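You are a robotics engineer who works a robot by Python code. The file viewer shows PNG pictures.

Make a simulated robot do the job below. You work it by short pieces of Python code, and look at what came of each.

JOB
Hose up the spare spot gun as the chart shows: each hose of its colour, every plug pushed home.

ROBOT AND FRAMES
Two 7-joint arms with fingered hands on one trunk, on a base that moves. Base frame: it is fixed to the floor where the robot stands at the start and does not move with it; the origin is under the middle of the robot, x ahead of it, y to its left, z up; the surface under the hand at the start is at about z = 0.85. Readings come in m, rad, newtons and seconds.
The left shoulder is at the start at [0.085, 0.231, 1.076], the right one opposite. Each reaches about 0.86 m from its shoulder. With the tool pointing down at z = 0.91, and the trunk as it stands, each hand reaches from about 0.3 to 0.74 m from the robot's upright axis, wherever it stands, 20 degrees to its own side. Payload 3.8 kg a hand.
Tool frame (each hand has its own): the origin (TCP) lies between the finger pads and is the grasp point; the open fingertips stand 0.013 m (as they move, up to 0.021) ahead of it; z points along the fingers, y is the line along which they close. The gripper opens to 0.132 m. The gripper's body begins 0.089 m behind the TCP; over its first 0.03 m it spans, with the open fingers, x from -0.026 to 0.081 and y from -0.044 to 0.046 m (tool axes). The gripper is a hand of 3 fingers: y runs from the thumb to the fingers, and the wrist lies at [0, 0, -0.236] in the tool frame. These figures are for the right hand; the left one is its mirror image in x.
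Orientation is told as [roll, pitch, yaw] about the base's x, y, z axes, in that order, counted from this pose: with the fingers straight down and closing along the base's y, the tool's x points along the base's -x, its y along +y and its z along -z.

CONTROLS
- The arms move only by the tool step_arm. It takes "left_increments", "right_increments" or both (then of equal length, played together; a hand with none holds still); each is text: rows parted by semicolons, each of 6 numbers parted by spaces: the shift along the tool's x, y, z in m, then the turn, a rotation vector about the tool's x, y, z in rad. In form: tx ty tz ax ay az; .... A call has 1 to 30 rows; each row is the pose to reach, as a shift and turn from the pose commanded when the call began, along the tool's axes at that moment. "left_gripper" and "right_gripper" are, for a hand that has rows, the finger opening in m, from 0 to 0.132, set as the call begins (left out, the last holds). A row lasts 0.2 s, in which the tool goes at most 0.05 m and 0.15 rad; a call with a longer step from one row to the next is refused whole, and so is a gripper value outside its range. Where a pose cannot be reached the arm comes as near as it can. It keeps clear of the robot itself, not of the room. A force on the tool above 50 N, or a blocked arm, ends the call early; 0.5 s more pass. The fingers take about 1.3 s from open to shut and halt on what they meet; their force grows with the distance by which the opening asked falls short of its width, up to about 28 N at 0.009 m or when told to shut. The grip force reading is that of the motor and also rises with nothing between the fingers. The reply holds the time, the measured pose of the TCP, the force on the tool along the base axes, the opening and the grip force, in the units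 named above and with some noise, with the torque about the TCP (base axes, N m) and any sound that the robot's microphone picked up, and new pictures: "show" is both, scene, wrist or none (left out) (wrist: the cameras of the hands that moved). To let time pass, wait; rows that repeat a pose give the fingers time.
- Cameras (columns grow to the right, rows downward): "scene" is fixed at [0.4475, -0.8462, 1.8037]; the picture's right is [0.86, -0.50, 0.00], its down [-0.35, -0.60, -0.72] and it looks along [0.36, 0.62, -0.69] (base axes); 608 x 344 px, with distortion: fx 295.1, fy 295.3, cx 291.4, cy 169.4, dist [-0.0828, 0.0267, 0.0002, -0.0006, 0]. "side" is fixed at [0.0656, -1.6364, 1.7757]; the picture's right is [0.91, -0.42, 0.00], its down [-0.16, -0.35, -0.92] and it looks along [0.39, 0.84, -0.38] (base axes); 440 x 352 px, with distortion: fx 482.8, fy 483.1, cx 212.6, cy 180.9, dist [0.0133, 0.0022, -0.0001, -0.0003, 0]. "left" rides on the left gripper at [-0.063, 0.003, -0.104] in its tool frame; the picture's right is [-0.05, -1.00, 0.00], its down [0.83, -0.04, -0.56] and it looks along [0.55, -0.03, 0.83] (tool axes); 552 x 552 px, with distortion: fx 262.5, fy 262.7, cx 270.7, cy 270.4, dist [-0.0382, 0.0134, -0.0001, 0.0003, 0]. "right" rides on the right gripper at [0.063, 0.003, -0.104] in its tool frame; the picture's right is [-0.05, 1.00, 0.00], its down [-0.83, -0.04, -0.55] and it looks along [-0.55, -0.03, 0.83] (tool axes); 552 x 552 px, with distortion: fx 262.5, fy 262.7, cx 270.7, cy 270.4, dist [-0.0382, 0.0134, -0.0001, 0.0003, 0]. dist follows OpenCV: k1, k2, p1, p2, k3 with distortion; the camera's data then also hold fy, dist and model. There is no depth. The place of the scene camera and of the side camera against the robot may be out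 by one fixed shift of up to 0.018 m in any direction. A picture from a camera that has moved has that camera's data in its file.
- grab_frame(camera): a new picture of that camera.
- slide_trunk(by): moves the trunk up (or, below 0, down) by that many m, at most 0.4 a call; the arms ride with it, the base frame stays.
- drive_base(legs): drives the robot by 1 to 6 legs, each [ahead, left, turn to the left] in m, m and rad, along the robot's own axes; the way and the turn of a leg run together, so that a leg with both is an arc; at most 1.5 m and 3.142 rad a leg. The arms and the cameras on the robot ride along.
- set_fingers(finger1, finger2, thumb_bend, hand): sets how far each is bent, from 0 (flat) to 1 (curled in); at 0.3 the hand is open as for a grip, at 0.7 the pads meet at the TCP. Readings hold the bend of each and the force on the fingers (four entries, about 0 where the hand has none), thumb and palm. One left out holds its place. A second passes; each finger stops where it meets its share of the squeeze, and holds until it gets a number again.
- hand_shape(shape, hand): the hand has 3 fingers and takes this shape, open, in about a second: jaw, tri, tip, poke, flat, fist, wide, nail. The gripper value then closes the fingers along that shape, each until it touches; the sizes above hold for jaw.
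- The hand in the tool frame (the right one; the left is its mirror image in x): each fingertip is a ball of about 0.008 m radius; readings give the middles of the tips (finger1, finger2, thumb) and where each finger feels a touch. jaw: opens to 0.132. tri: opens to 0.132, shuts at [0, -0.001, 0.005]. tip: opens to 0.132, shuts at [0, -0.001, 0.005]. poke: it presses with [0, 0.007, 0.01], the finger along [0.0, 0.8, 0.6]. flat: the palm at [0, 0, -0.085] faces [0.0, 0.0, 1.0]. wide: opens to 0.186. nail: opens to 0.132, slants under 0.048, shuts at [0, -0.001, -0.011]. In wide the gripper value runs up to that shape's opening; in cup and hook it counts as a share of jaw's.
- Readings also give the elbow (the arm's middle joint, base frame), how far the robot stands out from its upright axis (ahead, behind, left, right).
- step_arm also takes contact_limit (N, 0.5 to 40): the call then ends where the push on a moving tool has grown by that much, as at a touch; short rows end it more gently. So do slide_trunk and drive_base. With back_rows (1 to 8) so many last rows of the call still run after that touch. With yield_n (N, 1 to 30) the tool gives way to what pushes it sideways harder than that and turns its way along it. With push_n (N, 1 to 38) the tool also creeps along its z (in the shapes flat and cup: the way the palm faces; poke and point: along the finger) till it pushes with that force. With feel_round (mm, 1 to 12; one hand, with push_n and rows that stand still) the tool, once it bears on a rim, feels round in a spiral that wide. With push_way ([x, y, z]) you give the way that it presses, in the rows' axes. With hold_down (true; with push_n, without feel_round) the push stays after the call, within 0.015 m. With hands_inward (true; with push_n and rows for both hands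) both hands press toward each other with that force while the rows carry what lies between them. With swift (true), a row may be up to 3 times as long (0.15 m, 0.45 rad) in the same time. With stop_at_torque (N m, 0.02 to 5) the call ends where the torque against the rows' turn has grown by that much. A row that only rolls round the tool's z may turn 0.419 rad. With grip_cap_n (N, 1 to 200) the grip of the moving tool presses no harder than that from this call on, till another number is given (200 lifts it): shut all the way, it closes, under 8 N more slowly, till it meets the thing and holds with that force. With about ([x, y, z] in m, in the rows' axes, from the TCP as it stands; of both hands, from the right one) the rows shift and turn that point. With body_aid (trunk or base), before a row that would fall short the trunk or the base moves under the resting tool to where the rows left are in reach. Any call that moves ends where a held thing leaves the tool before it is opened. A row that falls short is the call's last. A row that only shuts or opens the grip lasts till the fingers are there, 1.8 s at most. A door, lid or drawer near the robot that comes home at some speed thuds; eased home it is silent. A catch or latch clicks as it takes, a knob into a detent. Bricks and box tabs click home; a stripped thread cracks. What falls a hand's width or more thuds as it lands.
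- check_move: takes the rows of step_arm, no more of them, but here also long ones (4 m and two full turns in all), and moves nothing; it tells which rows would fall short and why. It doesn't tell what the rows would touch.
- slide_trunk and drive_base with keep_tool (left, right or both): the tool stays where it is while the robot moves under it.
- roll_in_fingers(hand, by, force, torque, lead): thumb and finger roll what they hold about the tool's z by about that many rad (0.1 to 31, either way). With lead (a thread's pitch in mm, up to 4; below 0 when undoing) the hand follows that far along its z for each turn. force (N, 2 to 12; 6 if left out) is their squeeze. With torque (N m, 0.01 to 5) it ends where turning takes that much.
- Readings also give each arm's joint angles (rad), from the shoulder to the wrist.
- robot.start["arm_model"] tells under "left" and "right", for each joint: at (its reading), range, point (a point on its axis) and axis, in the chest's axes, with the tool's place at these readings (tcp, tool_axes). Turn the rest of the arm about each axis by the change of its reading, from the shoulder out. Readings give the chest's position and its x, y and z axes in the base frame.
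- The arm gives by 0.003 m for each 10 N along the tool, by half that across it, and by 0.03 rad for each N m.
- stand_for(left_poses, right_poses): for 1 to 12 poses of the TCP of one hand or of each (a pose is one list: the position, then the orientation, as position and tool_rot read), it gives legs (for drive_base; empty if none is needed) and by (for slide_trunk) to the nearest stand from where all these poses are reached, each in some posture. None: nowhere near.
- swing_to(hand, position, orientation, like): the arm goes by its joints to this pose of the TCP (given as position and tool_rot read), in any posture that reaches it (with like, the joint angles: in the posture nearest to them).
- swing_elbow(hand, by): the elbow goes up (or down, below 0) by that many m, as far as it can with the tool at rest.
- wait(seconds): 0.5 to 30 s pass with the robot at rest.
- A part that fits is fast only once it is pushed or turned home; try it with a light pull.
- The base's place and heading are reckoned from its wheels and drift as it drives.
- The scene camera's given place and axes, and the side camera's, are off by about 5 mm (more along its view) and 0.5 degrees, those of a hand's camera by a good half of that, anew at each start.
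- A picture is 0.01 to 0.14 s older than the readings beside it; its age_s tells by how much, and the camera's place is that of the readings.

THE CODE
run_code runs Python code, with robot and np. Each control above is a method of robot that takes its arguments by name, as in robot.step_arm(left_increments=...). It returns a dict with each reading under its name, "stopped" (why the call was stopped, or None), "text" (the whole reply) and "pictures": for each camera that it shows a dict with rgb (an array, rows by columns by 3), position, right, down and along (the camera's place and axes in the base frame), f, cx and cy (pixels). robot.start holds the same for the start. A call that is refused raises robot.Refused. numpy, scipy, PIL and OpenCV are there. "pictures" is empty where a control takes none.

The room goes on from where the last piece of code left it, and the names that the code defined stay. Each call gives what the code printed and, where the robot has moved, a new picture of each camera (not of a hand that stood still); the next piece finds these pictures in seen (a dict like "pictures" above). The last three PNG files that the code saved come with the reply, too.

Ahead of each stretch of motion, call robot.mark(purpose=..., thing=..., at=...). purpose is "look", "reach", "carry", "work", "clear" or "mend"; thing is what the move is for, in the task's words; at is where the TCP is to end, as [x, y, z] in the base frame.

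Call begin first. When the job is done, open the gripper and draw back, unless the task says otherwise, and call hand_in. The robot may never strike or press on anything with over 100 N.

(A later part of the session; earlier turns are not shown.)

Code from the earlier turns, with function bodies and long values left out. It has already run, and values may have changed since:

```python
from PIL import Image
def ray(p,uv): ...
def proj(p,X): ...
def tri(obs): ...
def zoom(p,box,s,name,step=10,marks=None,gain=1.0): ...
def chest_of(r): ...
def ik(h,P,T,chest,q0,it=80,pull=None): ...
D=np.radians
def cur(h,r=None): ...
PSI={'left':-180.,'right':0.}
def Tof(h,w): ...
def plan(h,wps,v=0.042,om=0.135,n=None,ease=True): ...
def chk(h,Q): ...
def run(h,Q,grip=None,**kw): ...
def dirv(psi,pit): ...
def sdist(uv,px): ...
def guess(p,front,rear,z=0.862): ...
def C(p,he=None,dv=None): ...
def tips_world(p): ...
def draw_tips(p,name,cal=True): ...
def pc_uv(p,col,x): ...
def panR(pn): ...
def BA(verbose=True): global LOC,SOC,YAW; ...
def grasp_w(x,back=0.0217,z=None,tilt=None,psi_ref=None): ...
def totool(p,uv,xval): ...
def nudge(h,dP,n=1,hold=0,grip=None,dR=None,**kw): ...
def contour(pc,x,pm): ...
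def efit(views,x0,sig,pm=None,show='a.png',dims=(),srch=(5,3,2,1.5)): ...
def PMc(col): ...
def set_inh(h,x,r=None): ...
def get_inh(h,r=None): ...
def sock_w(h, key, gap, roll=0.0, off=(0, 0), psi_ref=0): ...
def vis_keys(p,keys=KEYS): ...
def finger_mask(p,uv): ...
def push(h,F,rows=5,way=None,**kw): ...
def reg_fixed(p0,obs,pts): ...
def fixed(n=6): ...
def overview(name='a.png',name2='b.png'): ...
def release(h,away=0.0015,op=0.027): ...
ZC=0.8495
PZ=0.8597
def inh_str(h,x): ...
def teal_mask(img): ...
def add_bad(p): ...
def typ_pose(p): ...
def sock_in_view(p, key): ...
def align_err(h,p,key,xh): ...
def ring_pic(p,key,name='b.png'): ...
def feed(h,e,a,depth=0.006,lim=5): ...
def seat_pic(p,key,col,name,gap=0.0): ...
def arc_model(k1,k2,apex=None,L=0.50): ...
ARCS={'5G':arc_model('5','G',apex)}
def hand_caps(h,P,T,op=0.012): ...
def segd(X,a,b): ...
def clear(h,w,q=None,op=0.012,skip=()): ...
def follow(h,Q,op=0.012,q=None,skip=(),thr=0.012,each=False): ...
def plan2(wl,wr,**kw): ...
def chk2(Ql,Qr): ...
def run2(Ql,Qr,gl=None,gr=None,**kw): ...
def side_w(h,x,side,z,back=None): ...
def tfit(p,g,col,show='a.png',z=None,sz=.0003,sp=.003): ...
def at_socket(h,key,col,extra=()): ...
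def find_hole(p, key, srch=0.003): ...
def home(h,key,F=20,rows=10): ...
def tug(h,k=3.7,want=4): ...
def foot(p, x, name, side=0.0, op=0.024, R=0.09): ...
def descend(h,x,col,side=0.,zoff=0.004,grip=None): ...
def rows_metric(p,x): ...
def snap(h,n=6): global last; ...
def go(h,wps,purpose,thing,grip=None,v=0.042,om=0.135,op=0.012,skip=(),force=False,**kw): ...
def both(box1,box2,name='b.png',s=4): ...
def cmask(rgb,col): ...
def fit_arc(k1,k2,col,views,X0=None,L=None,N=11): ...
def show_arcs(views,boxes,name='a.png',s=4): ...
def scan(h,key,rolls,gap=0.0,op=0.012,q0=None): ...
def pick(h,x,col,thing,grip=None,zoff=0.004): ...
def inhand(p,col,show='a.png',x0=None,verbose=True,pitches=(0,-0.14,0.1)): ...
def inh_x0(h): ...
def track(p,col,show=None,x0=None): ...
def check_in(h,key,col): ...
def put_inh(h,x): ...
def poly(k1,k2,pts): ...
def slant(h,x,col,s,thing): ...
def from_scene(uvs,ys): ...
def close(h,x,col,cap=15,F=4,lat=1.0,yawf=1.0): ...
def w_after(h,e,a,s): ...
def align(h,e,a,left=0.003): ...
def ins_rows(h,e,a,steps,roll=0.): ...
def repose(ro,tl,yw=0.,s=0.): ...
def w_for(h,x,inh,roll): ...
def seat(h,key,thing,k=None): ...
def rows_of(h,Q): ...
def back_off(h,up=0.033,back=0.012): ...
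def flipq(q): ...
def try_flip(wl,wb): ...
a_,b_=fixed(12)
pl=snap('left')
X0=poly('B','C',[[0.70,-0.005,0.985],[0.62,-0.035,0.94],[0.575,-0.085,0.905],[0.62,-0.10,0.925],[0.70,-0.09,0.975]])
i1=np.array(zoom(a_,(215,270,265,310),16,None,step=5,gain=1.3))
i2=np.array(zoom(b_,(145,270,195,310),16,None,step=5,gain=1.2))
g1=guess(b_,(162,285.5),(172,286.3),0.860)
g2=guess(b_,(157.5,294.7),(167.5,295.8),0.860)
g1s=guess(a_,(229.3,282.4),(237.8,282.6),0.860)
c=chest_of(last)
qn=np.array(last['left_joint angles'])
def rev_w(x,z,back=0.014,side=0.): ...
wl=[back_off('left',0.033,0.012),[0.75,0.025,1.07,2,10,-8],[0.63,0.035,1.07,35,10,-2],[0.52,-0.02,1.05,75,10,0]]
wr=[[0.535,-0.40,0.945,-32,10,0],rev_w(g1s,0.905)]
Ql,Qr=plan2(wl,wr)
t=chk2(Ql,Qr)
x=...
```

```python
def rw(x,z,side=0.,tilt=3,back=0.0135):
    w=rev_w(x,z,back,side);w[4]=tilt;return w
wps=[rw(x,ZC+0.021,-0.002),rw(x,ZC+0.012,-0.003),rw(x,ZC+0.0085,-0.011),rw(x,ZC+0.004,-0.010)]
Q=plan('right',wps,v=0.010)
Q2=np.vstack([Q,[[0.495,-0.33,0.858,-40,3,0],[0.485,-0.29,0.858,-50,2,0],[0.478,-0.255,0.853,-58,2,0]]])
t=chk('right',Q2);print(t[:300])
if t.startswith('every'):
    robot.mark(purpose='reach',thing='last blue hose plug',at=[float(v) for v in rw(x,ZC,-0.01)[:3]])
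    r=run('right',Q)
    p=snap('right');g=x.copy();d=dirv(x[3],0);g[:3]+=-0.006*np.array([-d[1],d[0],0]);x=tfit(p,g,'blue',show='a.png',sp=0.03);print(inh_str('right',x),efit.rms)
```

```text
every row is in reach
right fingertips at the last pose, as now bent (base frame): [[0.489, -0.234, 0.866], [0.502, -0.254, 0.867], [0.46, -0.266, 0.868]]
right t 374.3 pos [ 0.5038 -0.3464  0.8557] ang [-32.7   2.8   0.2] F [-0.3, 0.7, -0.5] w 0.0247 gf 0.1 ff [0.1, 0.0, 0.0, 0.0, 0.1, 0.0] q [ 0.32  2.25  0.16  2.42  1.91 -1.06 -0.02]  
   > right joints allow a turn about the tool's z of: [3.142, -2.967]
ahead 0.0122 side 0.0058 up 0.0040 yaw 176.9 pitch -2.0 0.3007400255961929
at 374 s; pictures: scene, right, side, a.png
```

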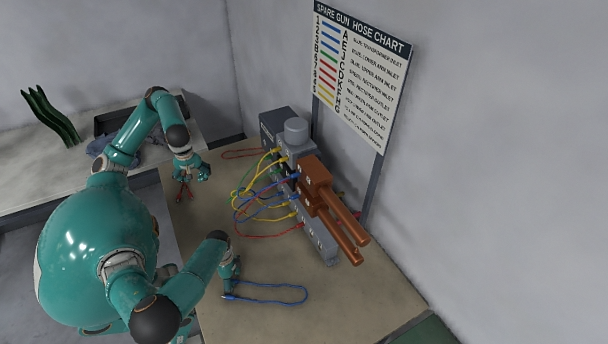

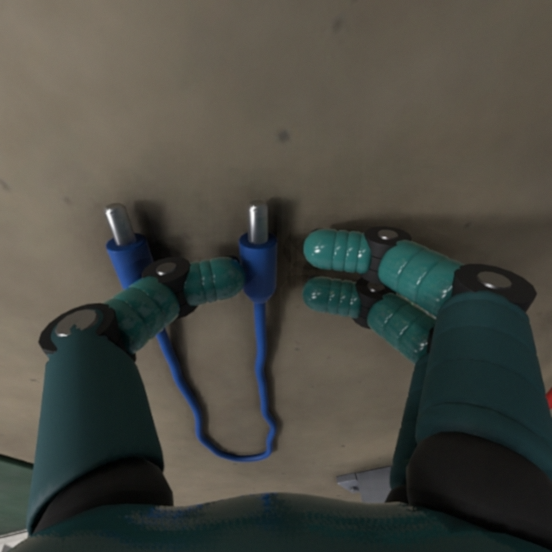

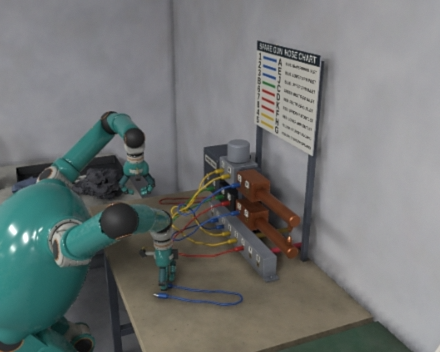

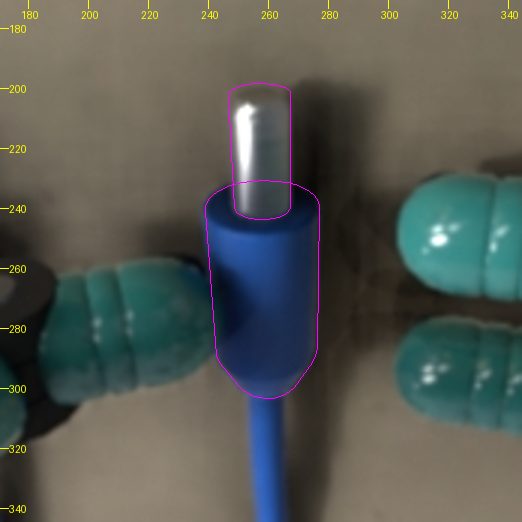

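```python
h='right';P_,T_=cur(h);dn=list(map(float,T_.T@np.array([0,0,-1.])))
r=nudge(h,[0,0,0],n=4,push_n=4,push_way=dn);print(r.get(h+'_touch'))
if r[h+'_wrist_force'][2]<1.5: r=nudge(h,[0,0,0],n=2,push_n=4,push_way=dn);print(r.get(h+'_touch'))
if last['right_position'][2]<ZC+0.003:
    r=nudge(h,[0,0,0],n=4,grip=0.0,grip_cap_n=12,push_n=4,push_way=dn);print(r.get(h+'_touch'))
p=snap(h);zoom(p,(150,180,400,360),4,'a.png',step=20,gain=1.3)
```

```text
right t 375.4 pos [ 0.5045 -0.3459  0.85  ] ang [-32.7   2.8   0.1] F [1.0, -0.2, -0.6] w 0.0244 gf 0.1 ff [0.1, 0.0, 0.1, 0.0, 0.1, 0.0] q [ 0.3   2.25  0.16  2.42  1.9  -1.04 -0.01]  
   > right joints allow a turn about the tool's z of: [3.142, -2.967]
None
right t 376.1 pos [ 0.5056 -0.3459  0.8491] ang [-32.7   3.    0.1] F [-1.0, -0.1, -0.2] w 0.0244 gf 0.0 ff [0.0, 0.0, 0.0, 0.1, 0.2, 0.0] q [ 0.29  2.26  0.16  2.42  1.89 -1.03 -0.  ]  
   > right joints allow a turn about the tool's z of: [3.142, -2.967]
None
right t 378.8 pos [ 0.5052 -0.3459  0.8467] ang [-32.7   3.    0.1] F [-0.4, -1.4, 3.1] w 0.012 gf 12.1 ff [5.8, 4.5, 0.1, 0.1, 10.9, 0.1] q [ 0.28  2.26  0.17  2.42  1.89 -1.03 -0.  ]  
   > right joints allow a turn about the tool's z of: [3.142, -2.967]
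[[0.0115, 0.0077, -0.0099], [-0.0113, 0.0061, -0.0116], [0.0001, -0.0091, -0.0124]]
at 379 s; pictures: scene, right, side, a.png
```

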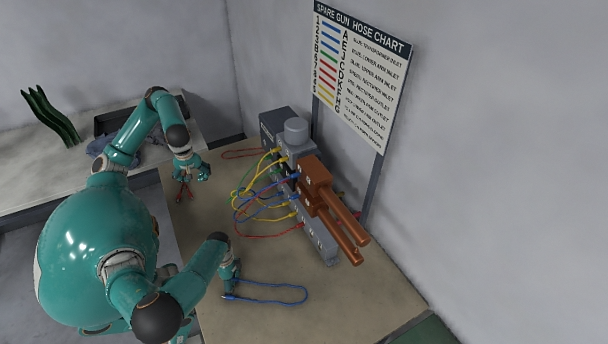

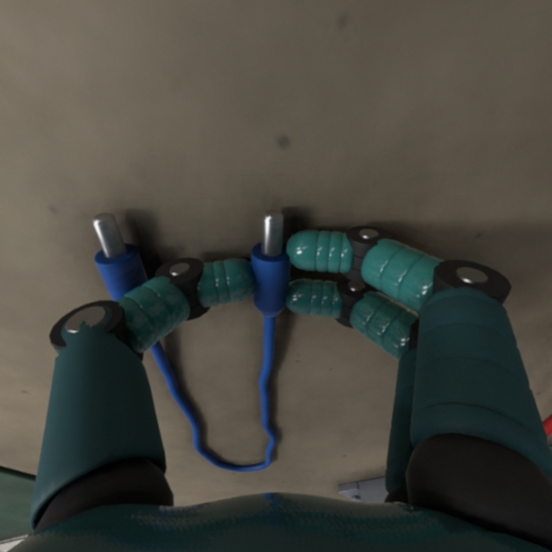

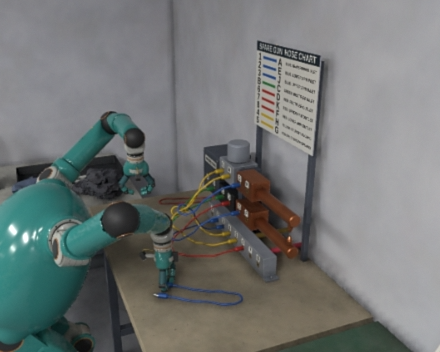

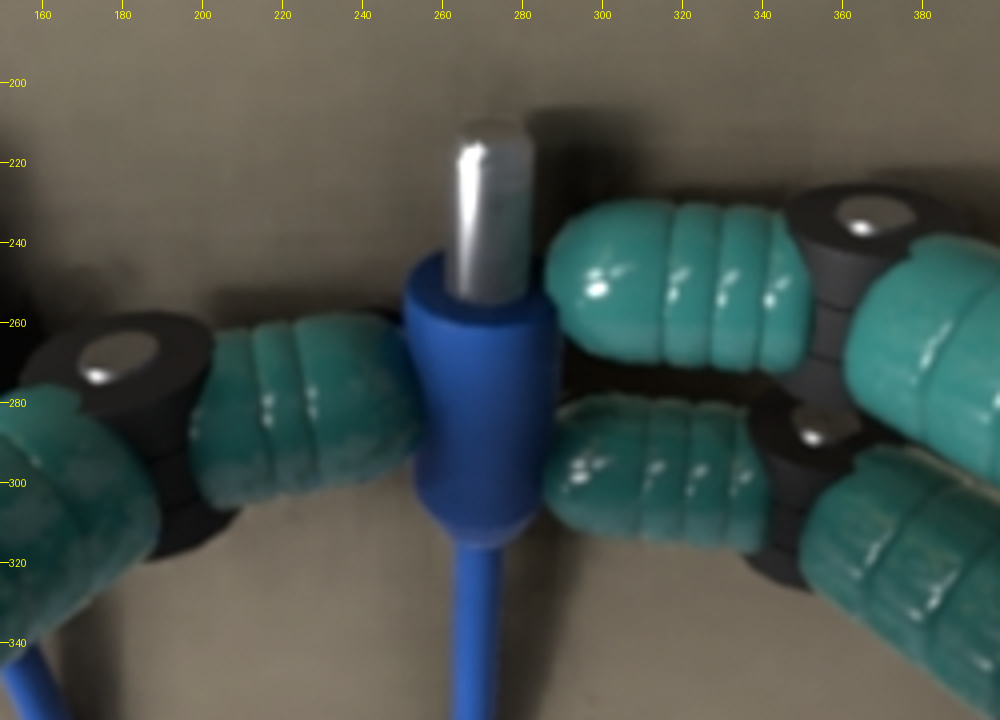

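```python
wr=[[0.503,-0.342,0.855,-34,3,0],[0.488,-0.295,0.858,-48,3,0],[0.479,-0.255,0.854,-57,3,0],[0.478,-0.252,0.8485,-58,3,0]]
r=go('right',wr,'carry','last blue hose within the left hand\'s reach',v=0.022)
if r:
    robot.mark(purpose='clear',thing='last blue hose plug',at=[0.53,-0.45,1.03])
    r=nudge('right',[0,0,0],n=1,hold=1,grip=0.025)
    p=snap('right');g=np.r_[np.array(r['right_position'])[:2]+0.012*dirv(D(122),0)[:2],PZ,D(122),0]
    x=tfit(p,g,'blue',show='a.png',sp=0.03);print(x[:3].round(4),np.degrees(x[3:]).round(1),efit.rms,efit.n)
```

```text
closest: {} q [-0.04  2.54  0.62  2.48  1.97 -0.91  0.77] ik err 0.0000
right t 380.5 pos [ 0.478  -0.2522  0.847 ] ang [-58.2   2.4  -0.1] F [0.2, -0.8, -0.8] w 0.0111 gf 11.4 ff [5.1, 3.9, 0.0, 0.1, 8.9, 0.0] q [-0.06  2.52  0.64  2.47  1.96 -0.92  0.77]  
   > right joints allow a turn about the tool's z of: [2.269, -3.84]
right t 381.8 pos [ 0.4782 -0.2521  0.8472] ang [-58.2   2.5   0.1] F [0.1, -0.5, -0.5] w 0.0243 gf 0.0 ff [0.0, 0.0, 0.0, 0.0, 0.0, 0.0] q [-0.06  2.52  0.64  2.47  1.96 -0.92  0.77]  
   > right joints allow a turn about the tool's z of: [2.269, -3.84]
[ 0.47   -0.2446  0.8599] [127.   -2.5] 0.2412149134773853 [57]
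at 382 s; pictures: scene, right, side, a.png
```

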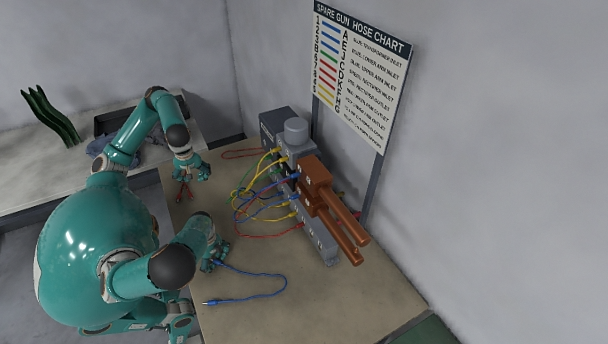

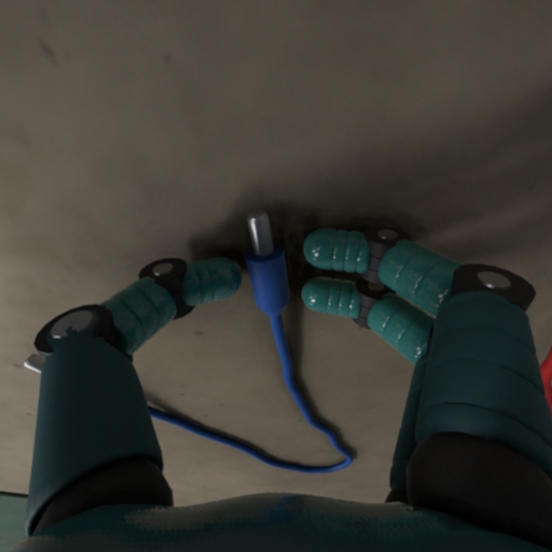

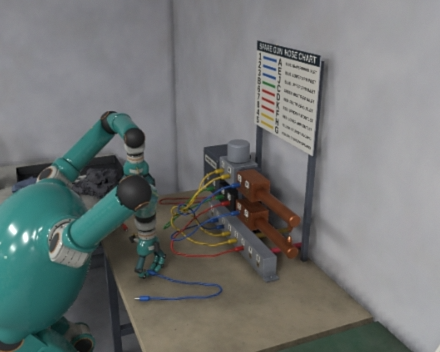

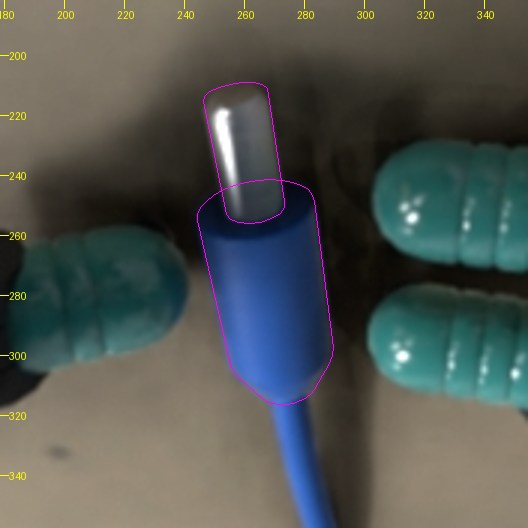

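```python
BACK=0.018;PSI['left']=75
hv=side_w('left',x,0,0.905)
wl=[[0.485,-0.13,1.0,100,10,0],[0.48,-0.225,0.935,122,10,0],hv]
wr=[[0.481,-0.256,0.885,-58,3,0],[0.52,-0.36,0.97,-58,6,0],[0.57,-0.52,1.02,-60,10,0]]
Ql,Qr=plan2(wl,wr);t=chk2(Ql,Qr);print(len(Ql),t[:330])
follow('left',Ql,op=0.024,thr=0.03);follow('right',Qr,op=0.024,thr=0.03)
if t.startswith('every'):
    robot.mark(purpose='reach',thing='last blue hose plug',at=[float(hv[0]),float(hv[1]),ZC])
    r=run2(Ql,Qr)
    p=snap('left');x=tfit(p,x,'blue',show='a.png',sz=0.0007,sp=0.05);print(x[:3].round(4),np.degrees(x[3:]).round(1),efit.rms,efit.n)
```

```text
10 every row is in reach
left fingertips at the last pose, as now bent (base frame): [[0.506, -0.259, 0.914], [0.492, -0.24, 0.918], [0.466, -0.274, 0.917]]
right fingertips at the last pose, as now bent (base frame): [[0.581, -0.497, 1.029], [0.593, -0.518, 1.034], [0.551, -0.528, 1.033]]
closest: {} q [ 2.65  0.06 -1.64  1.22  2.29 -1.46  2.21] ik err 0.0000
closest: {} q [ 0.43  1.85  0.58  1.81  1.76 -1.96 -0.07] ik err 0.0000
left t 384.3 pos [ 0.4813 -0.2598  0.9049] ang [127.   10.    0.3] F [-0.2, -0.2, 0.1] w 0.0238 gf 0.1 ff [0.0, 0.0, 0.1, 0.0, 0.0, 0.0] q [ 2.6   0.06 -1.58  1.21  2.22 -1.5   2.24]  
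   > left joints allow a turn about the tool's z of: [5.236, -1.047]
   > right joints allow a turn about the tool's z of: [2.967, -2.793]
right t 384.3 pos [ 0.5705 -0.5207  1.0217] ang [-60.   10.   -0.3] F [0.0, -0.9, -0.2] w 0.0248 gf 0.1 ff [0.0, 0.0, 0.0, 0.0, 0.0, 0.2] q [ 0.28  1.87  0.71  1.8   1.77 -1.94 -0.08]  
   > left joints allow a turn about the tool's z of: [5.236, -1.047]
   > right joints allow a turn about the tool's z of: [2.967, -2.793]
[ 0.4712 -0.2461  0.8624] [126.5   0. ] 0.22223772267713243 [58]
at 384 s; pictures: scene, right, left, side, a.png
```

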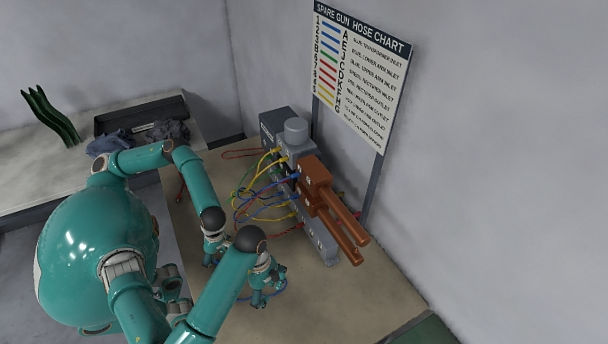

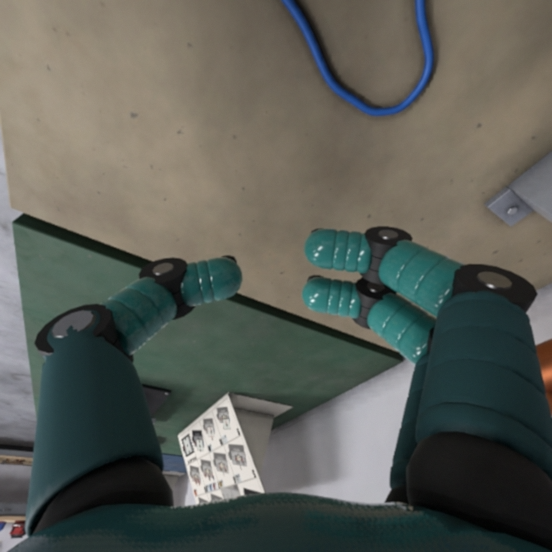

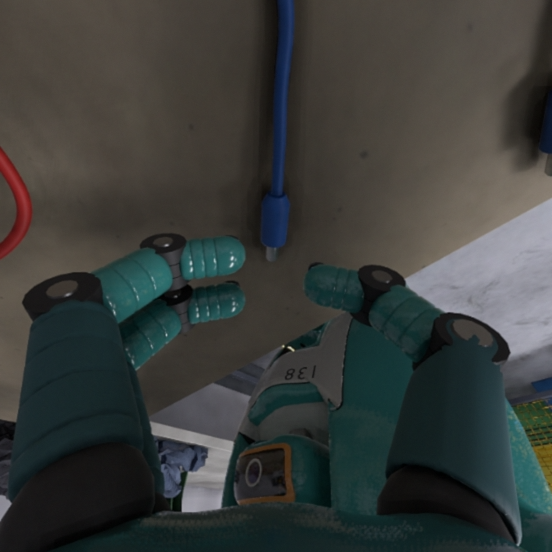

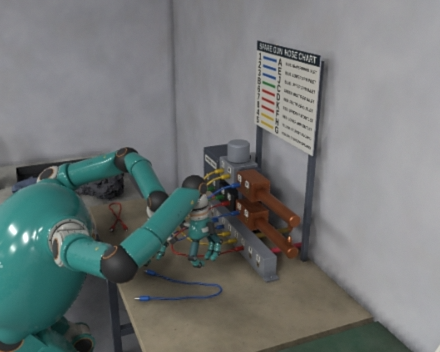

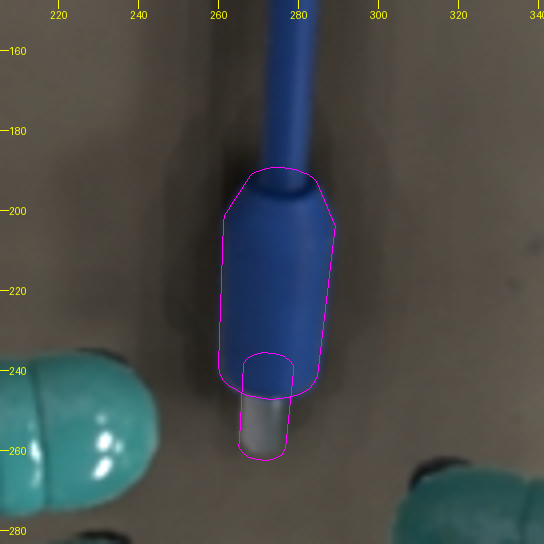

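```python
x,p=pick('left',x,'blue','last blue hose plug')
```

```text
left t 385.7 pos [ 0.4821 -0.2602  0.8549] ang [126.3  10.   -0.3] F [-1.2, -0.9, -1.0] w 0.0238 gf 0.0 ff [0.1, 0.0, 0.0, 0.0, 0.1, 0.0] q [ 2.54  0.02 -1.64  1.23  2.17 -1.41  2.24]  
   > left joints allow a turn about the tool's z of: [5.236, -1.047]
ahead 0.0191 side 0.0002 up 0.0069 yaw 0.9 pitch -1.4 0.2640924606839358 [59]
left t 387.0 pos [ 0.4808 -0.26    0.8487] ang [127.5   9.9  -0.3] F [0.1, 0.9, 2.8] w 0.0242 gf 0.0 ff [2.7, 0.0, 0.1, 0.0, 0.1, 0.1] q [ 2.54  0.02 -1.65  1.24  2.17 -1.4   2.27]  
   > left joints allow a turn about the tool's z of: [5.411, -1.047]
[[-0.0154, 0.0139, -0.004], None, None]
left t 388.5 pos [ 0.481  -0.26    0.8482] ang [127.5   9.9  -0.2] F [0.0, -1.0, 3.0] w 0.0107 gf 15.2 ff [7.0, 6.6, 0.0, 0.1, 11.9, 0.0] q [ 2.54  0.02 -1.65  1.24  2.17 -1.4   2.26]  
   > left joints allow a turn about the tool's z of: [5.411, -1.047]
z 0.8484 [[-0.0117, 0.0081, -0.0084], [0.0114, 0.0069, -0.0094], [-0.0001, -0.008, -0.0121]] [[-0.0122, 0.0126, -0.0117], [0.0117, 0.0121, -0.0112], [0.0001, -0.0142, -0.0134]]
in hand: ahead 0.0175 side 0.0027 up 0.0123 yaw 5.4 pitch 3.5 rms 0.20 [29]
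rows [320.9 279.8 262.7]
at 389 s; pictures: scene, left, side, a.png, b.png
```

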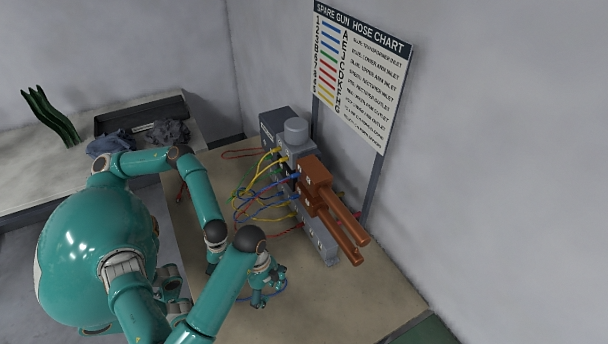

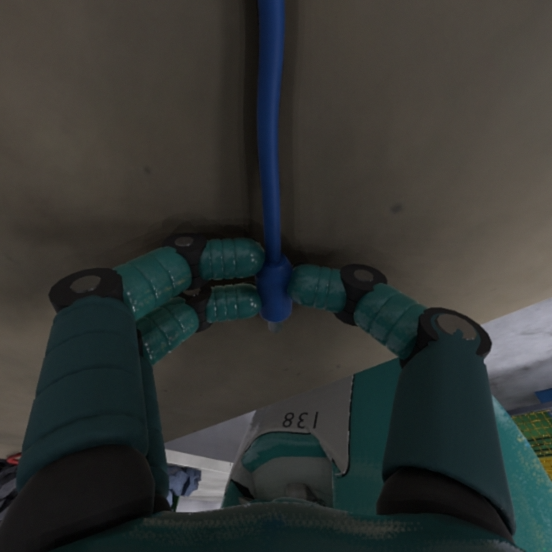

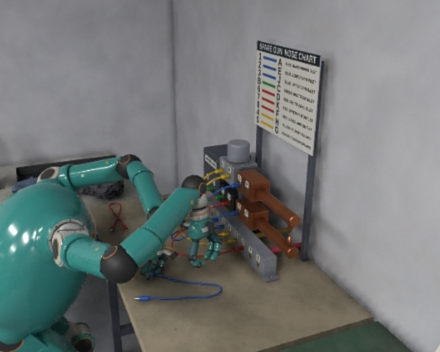

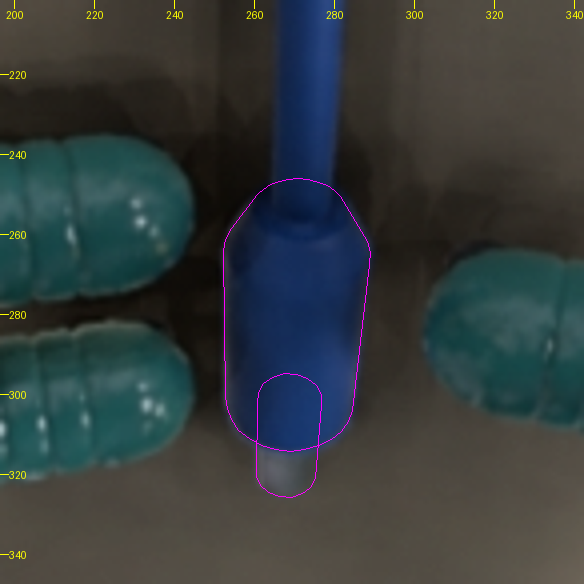

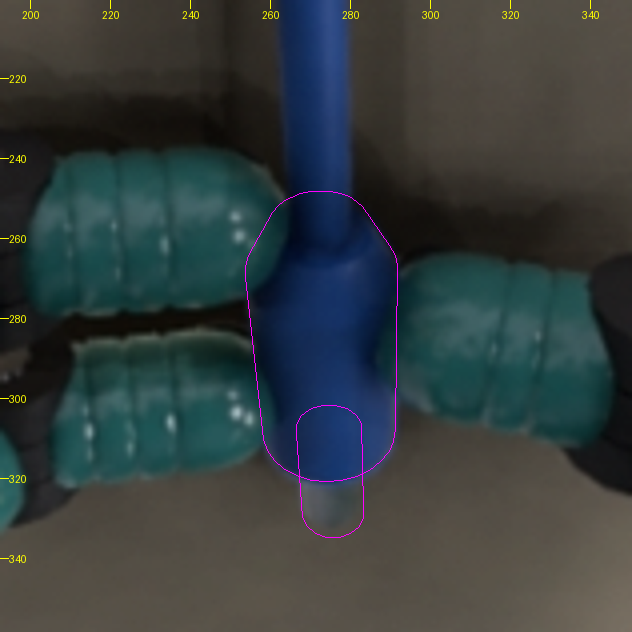

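```python
wl=[[0.482,-0.258,0.868,127,10,0],[0.49,-0.19,0.97,118,14,0],[0.505,-0.08,1.10,90,23,0],[0.525,0.0,1.24,40,42,0],[0.55,0.06,1.36,-25,68,0]]
Q=plan('left',wl,v=0.04);q=np.array(last['left_joint angles']);c=chest_of(last)
for w_ in Q[::2]:
    q,e=ik('left',w_[:3],Tof('left',w_),c,q,it=30);print(w_.round(2),q.round(2),'%.3f'%e)
print(chk('left',Q)[:400])
```

```text
[  0.48  -0.26   0.87 126.87  10.04   0.  ] [ 2.56  0.04 -1.62  1.24  2.19 -1.44  2.24] 0.000
[  0.49  -0.22   0.94 121.7   12.4    0.  ] [ 2.63  0.19 -1.56  1.33  2.25 -1.57  2.16] 0.000
[  0.49  -0.17   1.   113.32  15.66   0.  ] [ 2.68  0.32 -1.5   1.4   2.29 -1.73  2.01] 0.000
[  0.5   -0.11   1.06 100.52  19.62   0.  ] [ 2.73  0.44 -1.44  1.44  2.3  -1.91  1.78] 0.000
[ 0.51 -0.07  1.11 85.84 24.46  0.  ] [ 2.92  0.52 -1.58  1.45  2.36 -1.98  1.4 ] 0.000
[ 0.51 -0.04  1.16 71.33 29.81  0.  ] [ 2.94  0.63 -1.52  1.59  2.25 -1.98  1.18] 0.039
[ 0.52 -0.02  1.2  56.9  35.38  0.  ] [ 2.94  0.73 -1.45  1.71  2.1  -1.98  0.93] 0.069
[ 0.52 -0.    1.23 42.5  41.03  0.  ] [ 2.94  0.83 -1.37  1.8   1.93 -1.98  0.65] 0.082
[ 0.53  0.01  1.27 28.09 46.66  0.  ] [ 2.94  0.94 -1.27  1.88  1.78 -1.98  0.35] 0.075
[ 0.54  0.03  1.3  13.71 52.34  0.  ] [ 2.94  1.03 -1.14  1.92  1.68 -1.98  0.07] 0.049
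[ 0.54  0.04  1.32 -0.65 58.09  0.  ] [ 2.94  1.09 -1.02  1.92  1.63 -1.98 -0.16] 0.010
[  0.55   0.05   1.35 -14.98  63.9    0.  ] [ 2.87  1.23 -0.9   1.95  1.62 -1.81 -0.41] 0.000
[  0.55   0.06   1.36 -25.    68.     0.  ] [ 2.78  1.33 -0.81  1.97  1.65 -1.65 -0.58] 0.000
left hand would fall short: row 10, 11, 12, 13, 14, 15, 16, 17, 18, 19, 20, 21, 22, 23, 24, 25 (row 10: joint 1, 6 at its end (1 is at the shoulder); short by 0.007 m and 0.035 rad; another posture of the arm reaches the last pose; with body_aid the robot looks for a place from which the rows are in reach)
left fingertips at the last pose, as now bent (base frame): [[0.533, 0.056, 1.352], [0.542,
at 389 s; pictures: scene, side
```

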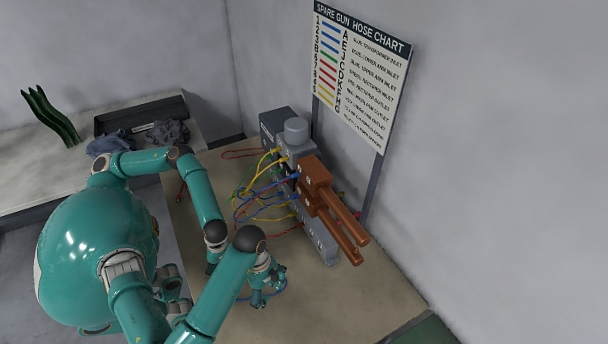

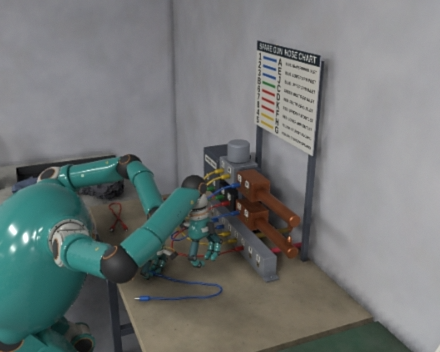

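```python
wl=[[0.482,-0.258,0.868,127,10,0],[0.492,-0.19,0.97,114,11,-4],[0.51,-0.085,1.085,75,16,-18],[0.53,-0.01,1.20,20,38,-24],[0.545,0.035,1.30,-18,58,-11],[0.55,0.06,1.36,-36,69,0]]
Q=plan('left',wl,v=0.04);q=np.array(last['left_joint angles']);c=chest_of(last)
for w_ in Q[::2]:
    q,e=ik('left',w_[:3],Tof('left',w_),c,q,it=30);print(w_.round(2),q.round(2),'%.3f'%e)
t=chk('left',Q);print(len(Q),t[:300])
if t.startswith('every'):
    r=go('left',wl,'carry','blue hose to socket 1',v=0.04)
    a_,b_=both((130,50,350,300),(80,80,280,330))
    p=snap('left');x=inhand(p,'blue',show='a.png')
```

```text
[  0.48  -0.26   0.87 126.87  10.03  -0.01] [ 2.56  0.04 -1.62  1.24  2.19 -1.44  2.25] 0.000
[  0.49  -0.22   0.94 119.75  10.58  -2.09] [ 2.65  0.19 -1.56  1.36  2.21 -1.54  2.15] 0.000
[  0.5   -0.17   1.   107.62  11.6   -6.39] [ 2.73  0.34 -1.5   1.51  2.2  -1.65  1.99] 0.000
[  0.5   -0.13   1.04  93.38  13.2  -12.29] [ 2.8   0.47 -1.45  1.66  2.13 -1.72  1.81] 0.000
[  0.51  -0.09   1.08  78.57  15.36 -17.25] [ 2.84  0.6  -1.39  1.8   2.06 -1.76  1.62] 0.000
[  0.51  -0.06   1.11  62.8   19.2  -20.01] [ 2.85  0.72 -1.31  1.89  2.   -1.8   1.36] 0.000
[  0.52  -0.04   1.15  46.64  25.51 -22.25] [ 2.86  0.82 -1.24  1.97  1.93 -1.83  1.11] 0.000
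[  0.53  -0.02   1.18  30.2   33.18 -23.71] [ 2.86  0.94 -1.15  2.05  1.85 -1.82  0.84] 0.000
[  0.53  -0.     1.22  13.62  41.02 -23.45] [ 2.83  1.07 -1.05  2.09  1.8  -1.79  0.53] 0.000
[  0.54   0.02   1.25  -1.67  48.89 -18.64] [ 2.81  1.17 -0.97  2.07  1.76 -1.76  0.18] 0.000
[  0.54   0.03   1.29 -15.41  56.52 -12.21] [ 2.77  1.26 -0.89  2.04  1.74 -1.69 -0.17] 0.000
[  0.55   0.05   1.33 -28.06  63.98  -5.43] [ 2.71  1.36 -0.79  2.    1.74 -1.58 -0.52] 0.000
[  0.55   0.06   1.36 -36.    69.     0.  ] [ 2.66  1.42 -0.73  1.96  1.76 -1.48 -0.76] 0.000
25 every row is in reach
left fingertips at the last pose, as now bent (base frame): [[0.532, 0.06, 1.352], [0.54, 0.054, 1.374], [0.55, 0.079, 1.364]]
closest: {} q [ 2.66  1.42 -0.73  1.96  1.76 -1.48 -0.76] ik err 0.0000
left t 394.1 pos [0.5522 0.0612 1.3588] ang [-36.3  69.3  -0. ] F [-0.7, 0.6, -0.6] w 0.0097 gf 14.8 ff [5.0, 6.3, 0.1, 0.2, 11.4, 0.1] q [ 2.6   1.4  -0.65  1.96  1.74 -1.51 -0.77]  
   > left joints allow a turn about the tool's z of: [2.269, -3.84]
in hand: ahead 0.0189 side 0.0034 up 0.0110 yaw 4.9 pitch 4.7 rms 0.17 [35]
at 395 s; pictures: scene, left, side, b.png, a.png
```

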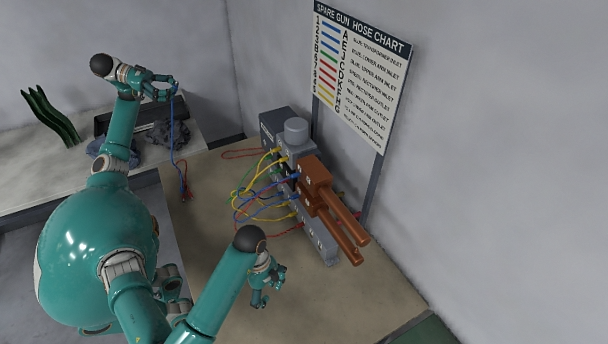

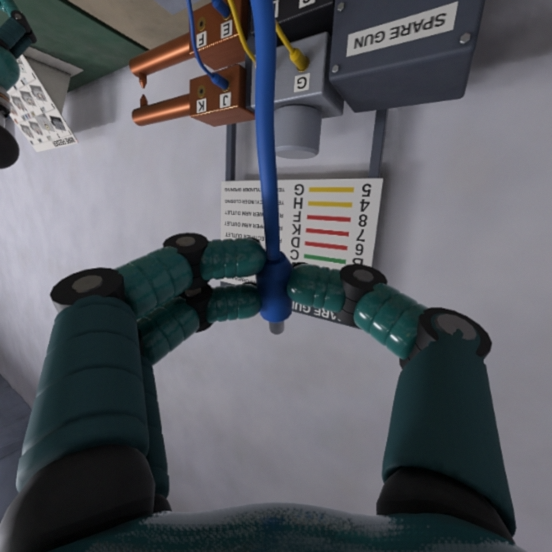

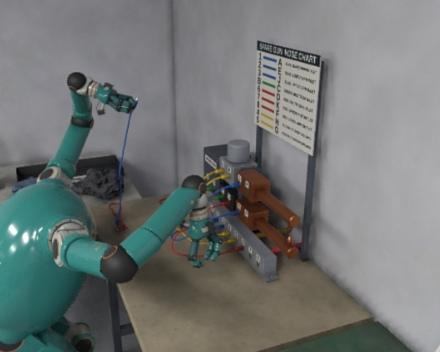

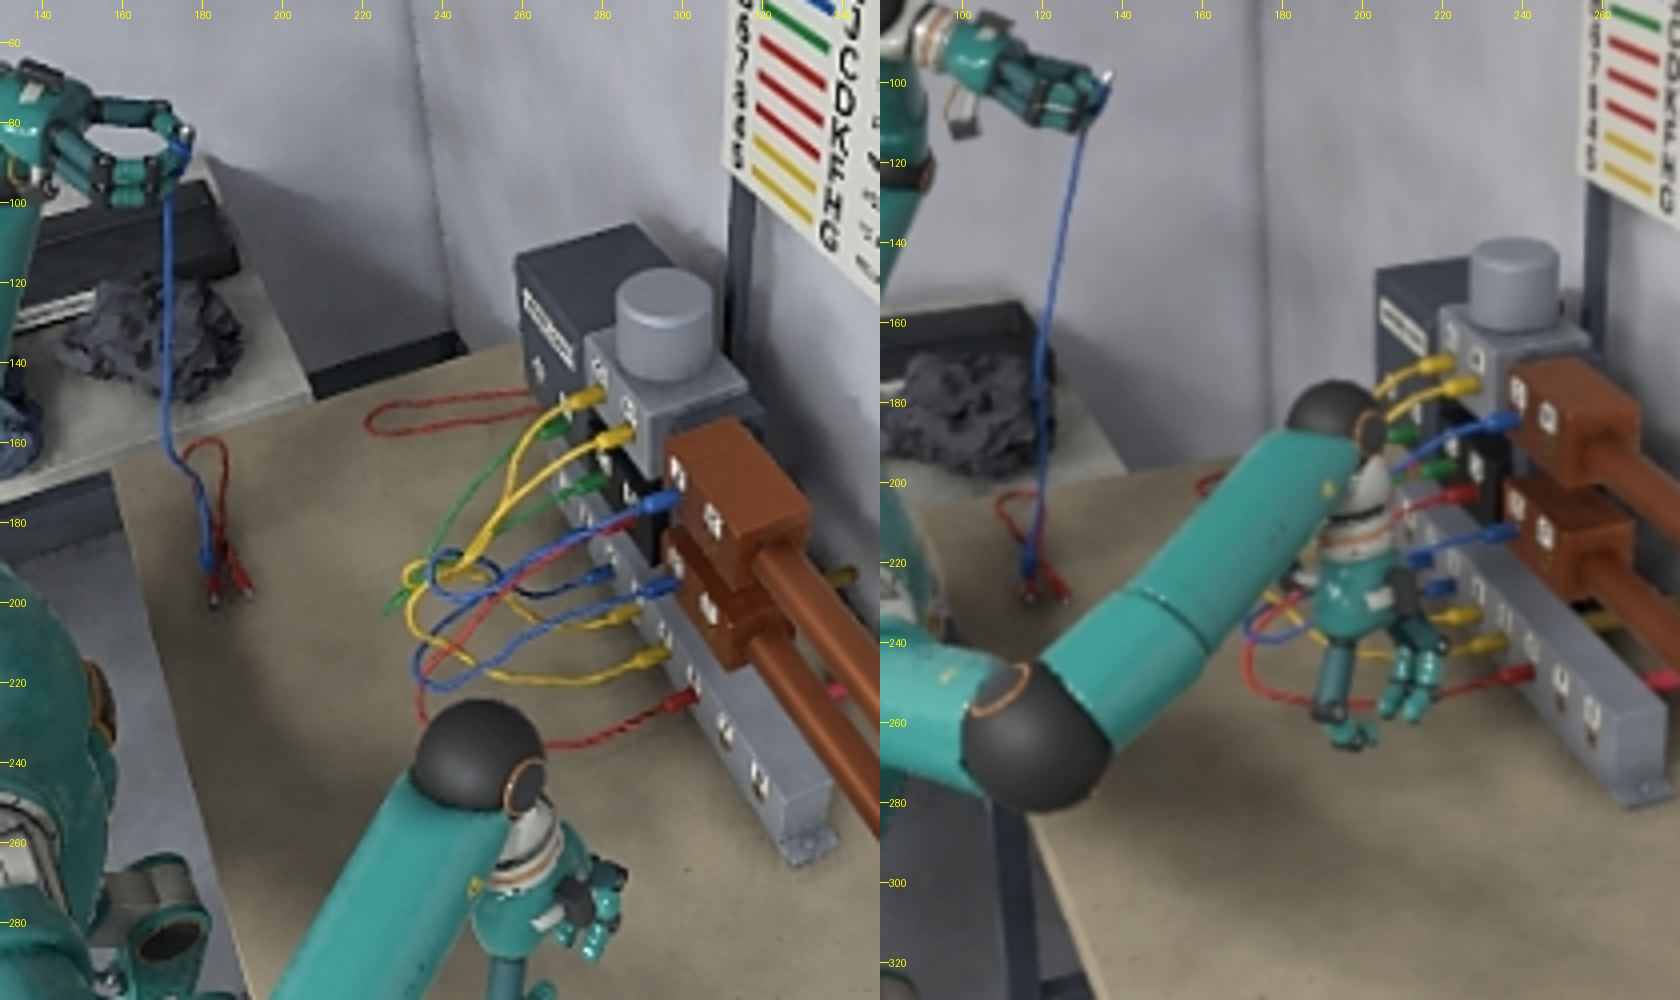

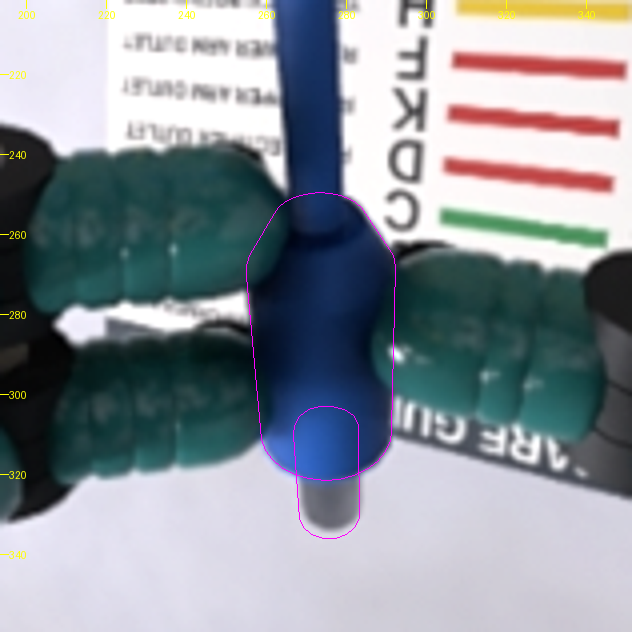

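```python
a_,b_=fixed(10)
i1=np.array(zoom(a_,(160,140,210,210),12,None,step=5,gain=1.4));i2=np.array(zoom(b_,(95,170,145,240),12,None,step=5,gain=1.3))
Image.fromarray(np.hstack([i1,i2])).save('b.png')
print(tri([(a_,(181,189)),(b_,(117,219))]))
def track_hose(pa,pb,uvs,col):
    m=cmask(pb['rgb'],col);ys,xs=np.nonzero(m);out=[]
    for uv in uvs:
        v=ray(pa,uv);ts=np.linspace(0.5,1.6,500);X=pa['position']+np.outer(ts,v);X=X[(X[:,2]>0.85)&(X[:,1]<0.4)&(X[:,1]>-0.15)];U=proj(pb,X)
        d=np.min(np.hypot(U[:,0,None]-xs,U[:,1,None]-ys),axis=1);k=d.argmin();out.append(X[k]);print(uv,X[k].round(3),d[k].round(1))
    return np.array(out)
X=track_hose(a_,b_,[(171.5,110),(171.5,130),(171,150),(171,160),(176,167),(180,178),(181,189)],'blue')
```

```text
(array([0.4623, 0.1192, 0.8967]), [array([0.1, 0. ]), array([-0.1, -0. ])])
(171.5, 110) [0.518 0.054 1.304] 0.2
(171.5, 130) [0.499 0.06  1.228] 0.2
(171, 150) [0.473 0.004 1.191] 0.0
(171, 160) [ 0.462 -0.02   1.17 ] 0.1
(176, 167) [0.471 0.036 1.088] 0.1
(180, 178) [0.472 0.068 1.004] 0.8
(181, 189) [0.462 0.138 0.879] 0.0
at 395 s; pictures: b.png
```

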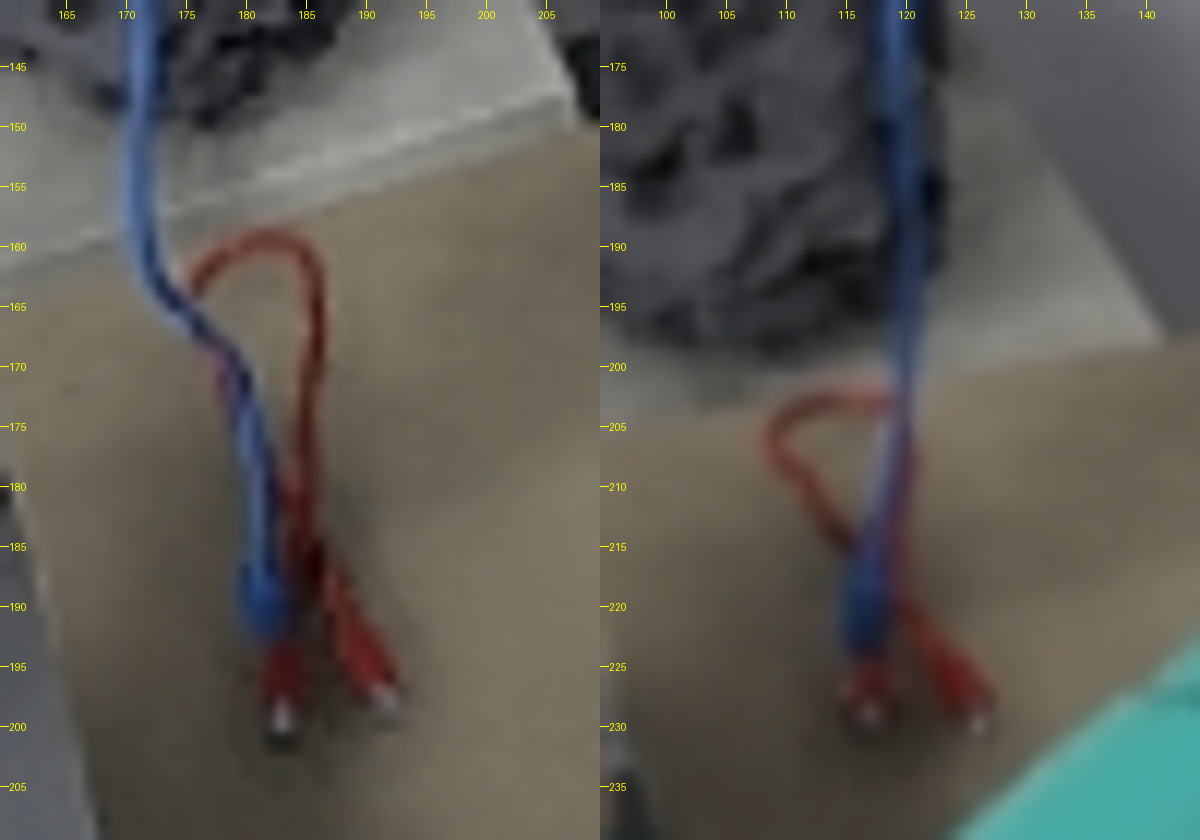

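```python
r=go('left',[[0.548,0.063,1.392,-37,72,0],[0.585,0.07,1.40,-42,72,0]],'carry','blue hose to socket 1',v=0.014)
fr=[]
for i in range(6):
    A=robot.grab_frame(camera='scene');fr.append(np.array(zoom(A['pictures']['scene'] if 'pictures' in A else A,(155,70,245,215),3,None,step=20,gain=1.4)))
Image.fromarray(np.hstack(fr)).save('a.png')
a_,b_=both((150,60,260,230),(95,80,205,250),s=6)
```

```text
closest: {} q [ 2.55  1.37 -0.63  1.76  1.76 -1.44 -1.  ] ik err 0.0001
left t 396.6 pos [0.5847 0.0696 1.3981] ang [-41.7  71.6  -0.2] F [0.2, -0.5, -0.2] w 0.0097 gf 14.7 ff [5.0, 6.3, 0.0, 0.0, 11.5, 0.1] q [ 2.55  1.35 -0.61  1.76  1.75 -1.46 -0.99]  
   > left joints allow a turn about the tool's z of: [1.92, -4.014]
at 400 s; pictures: scene, left, side, a.png, b.png
```

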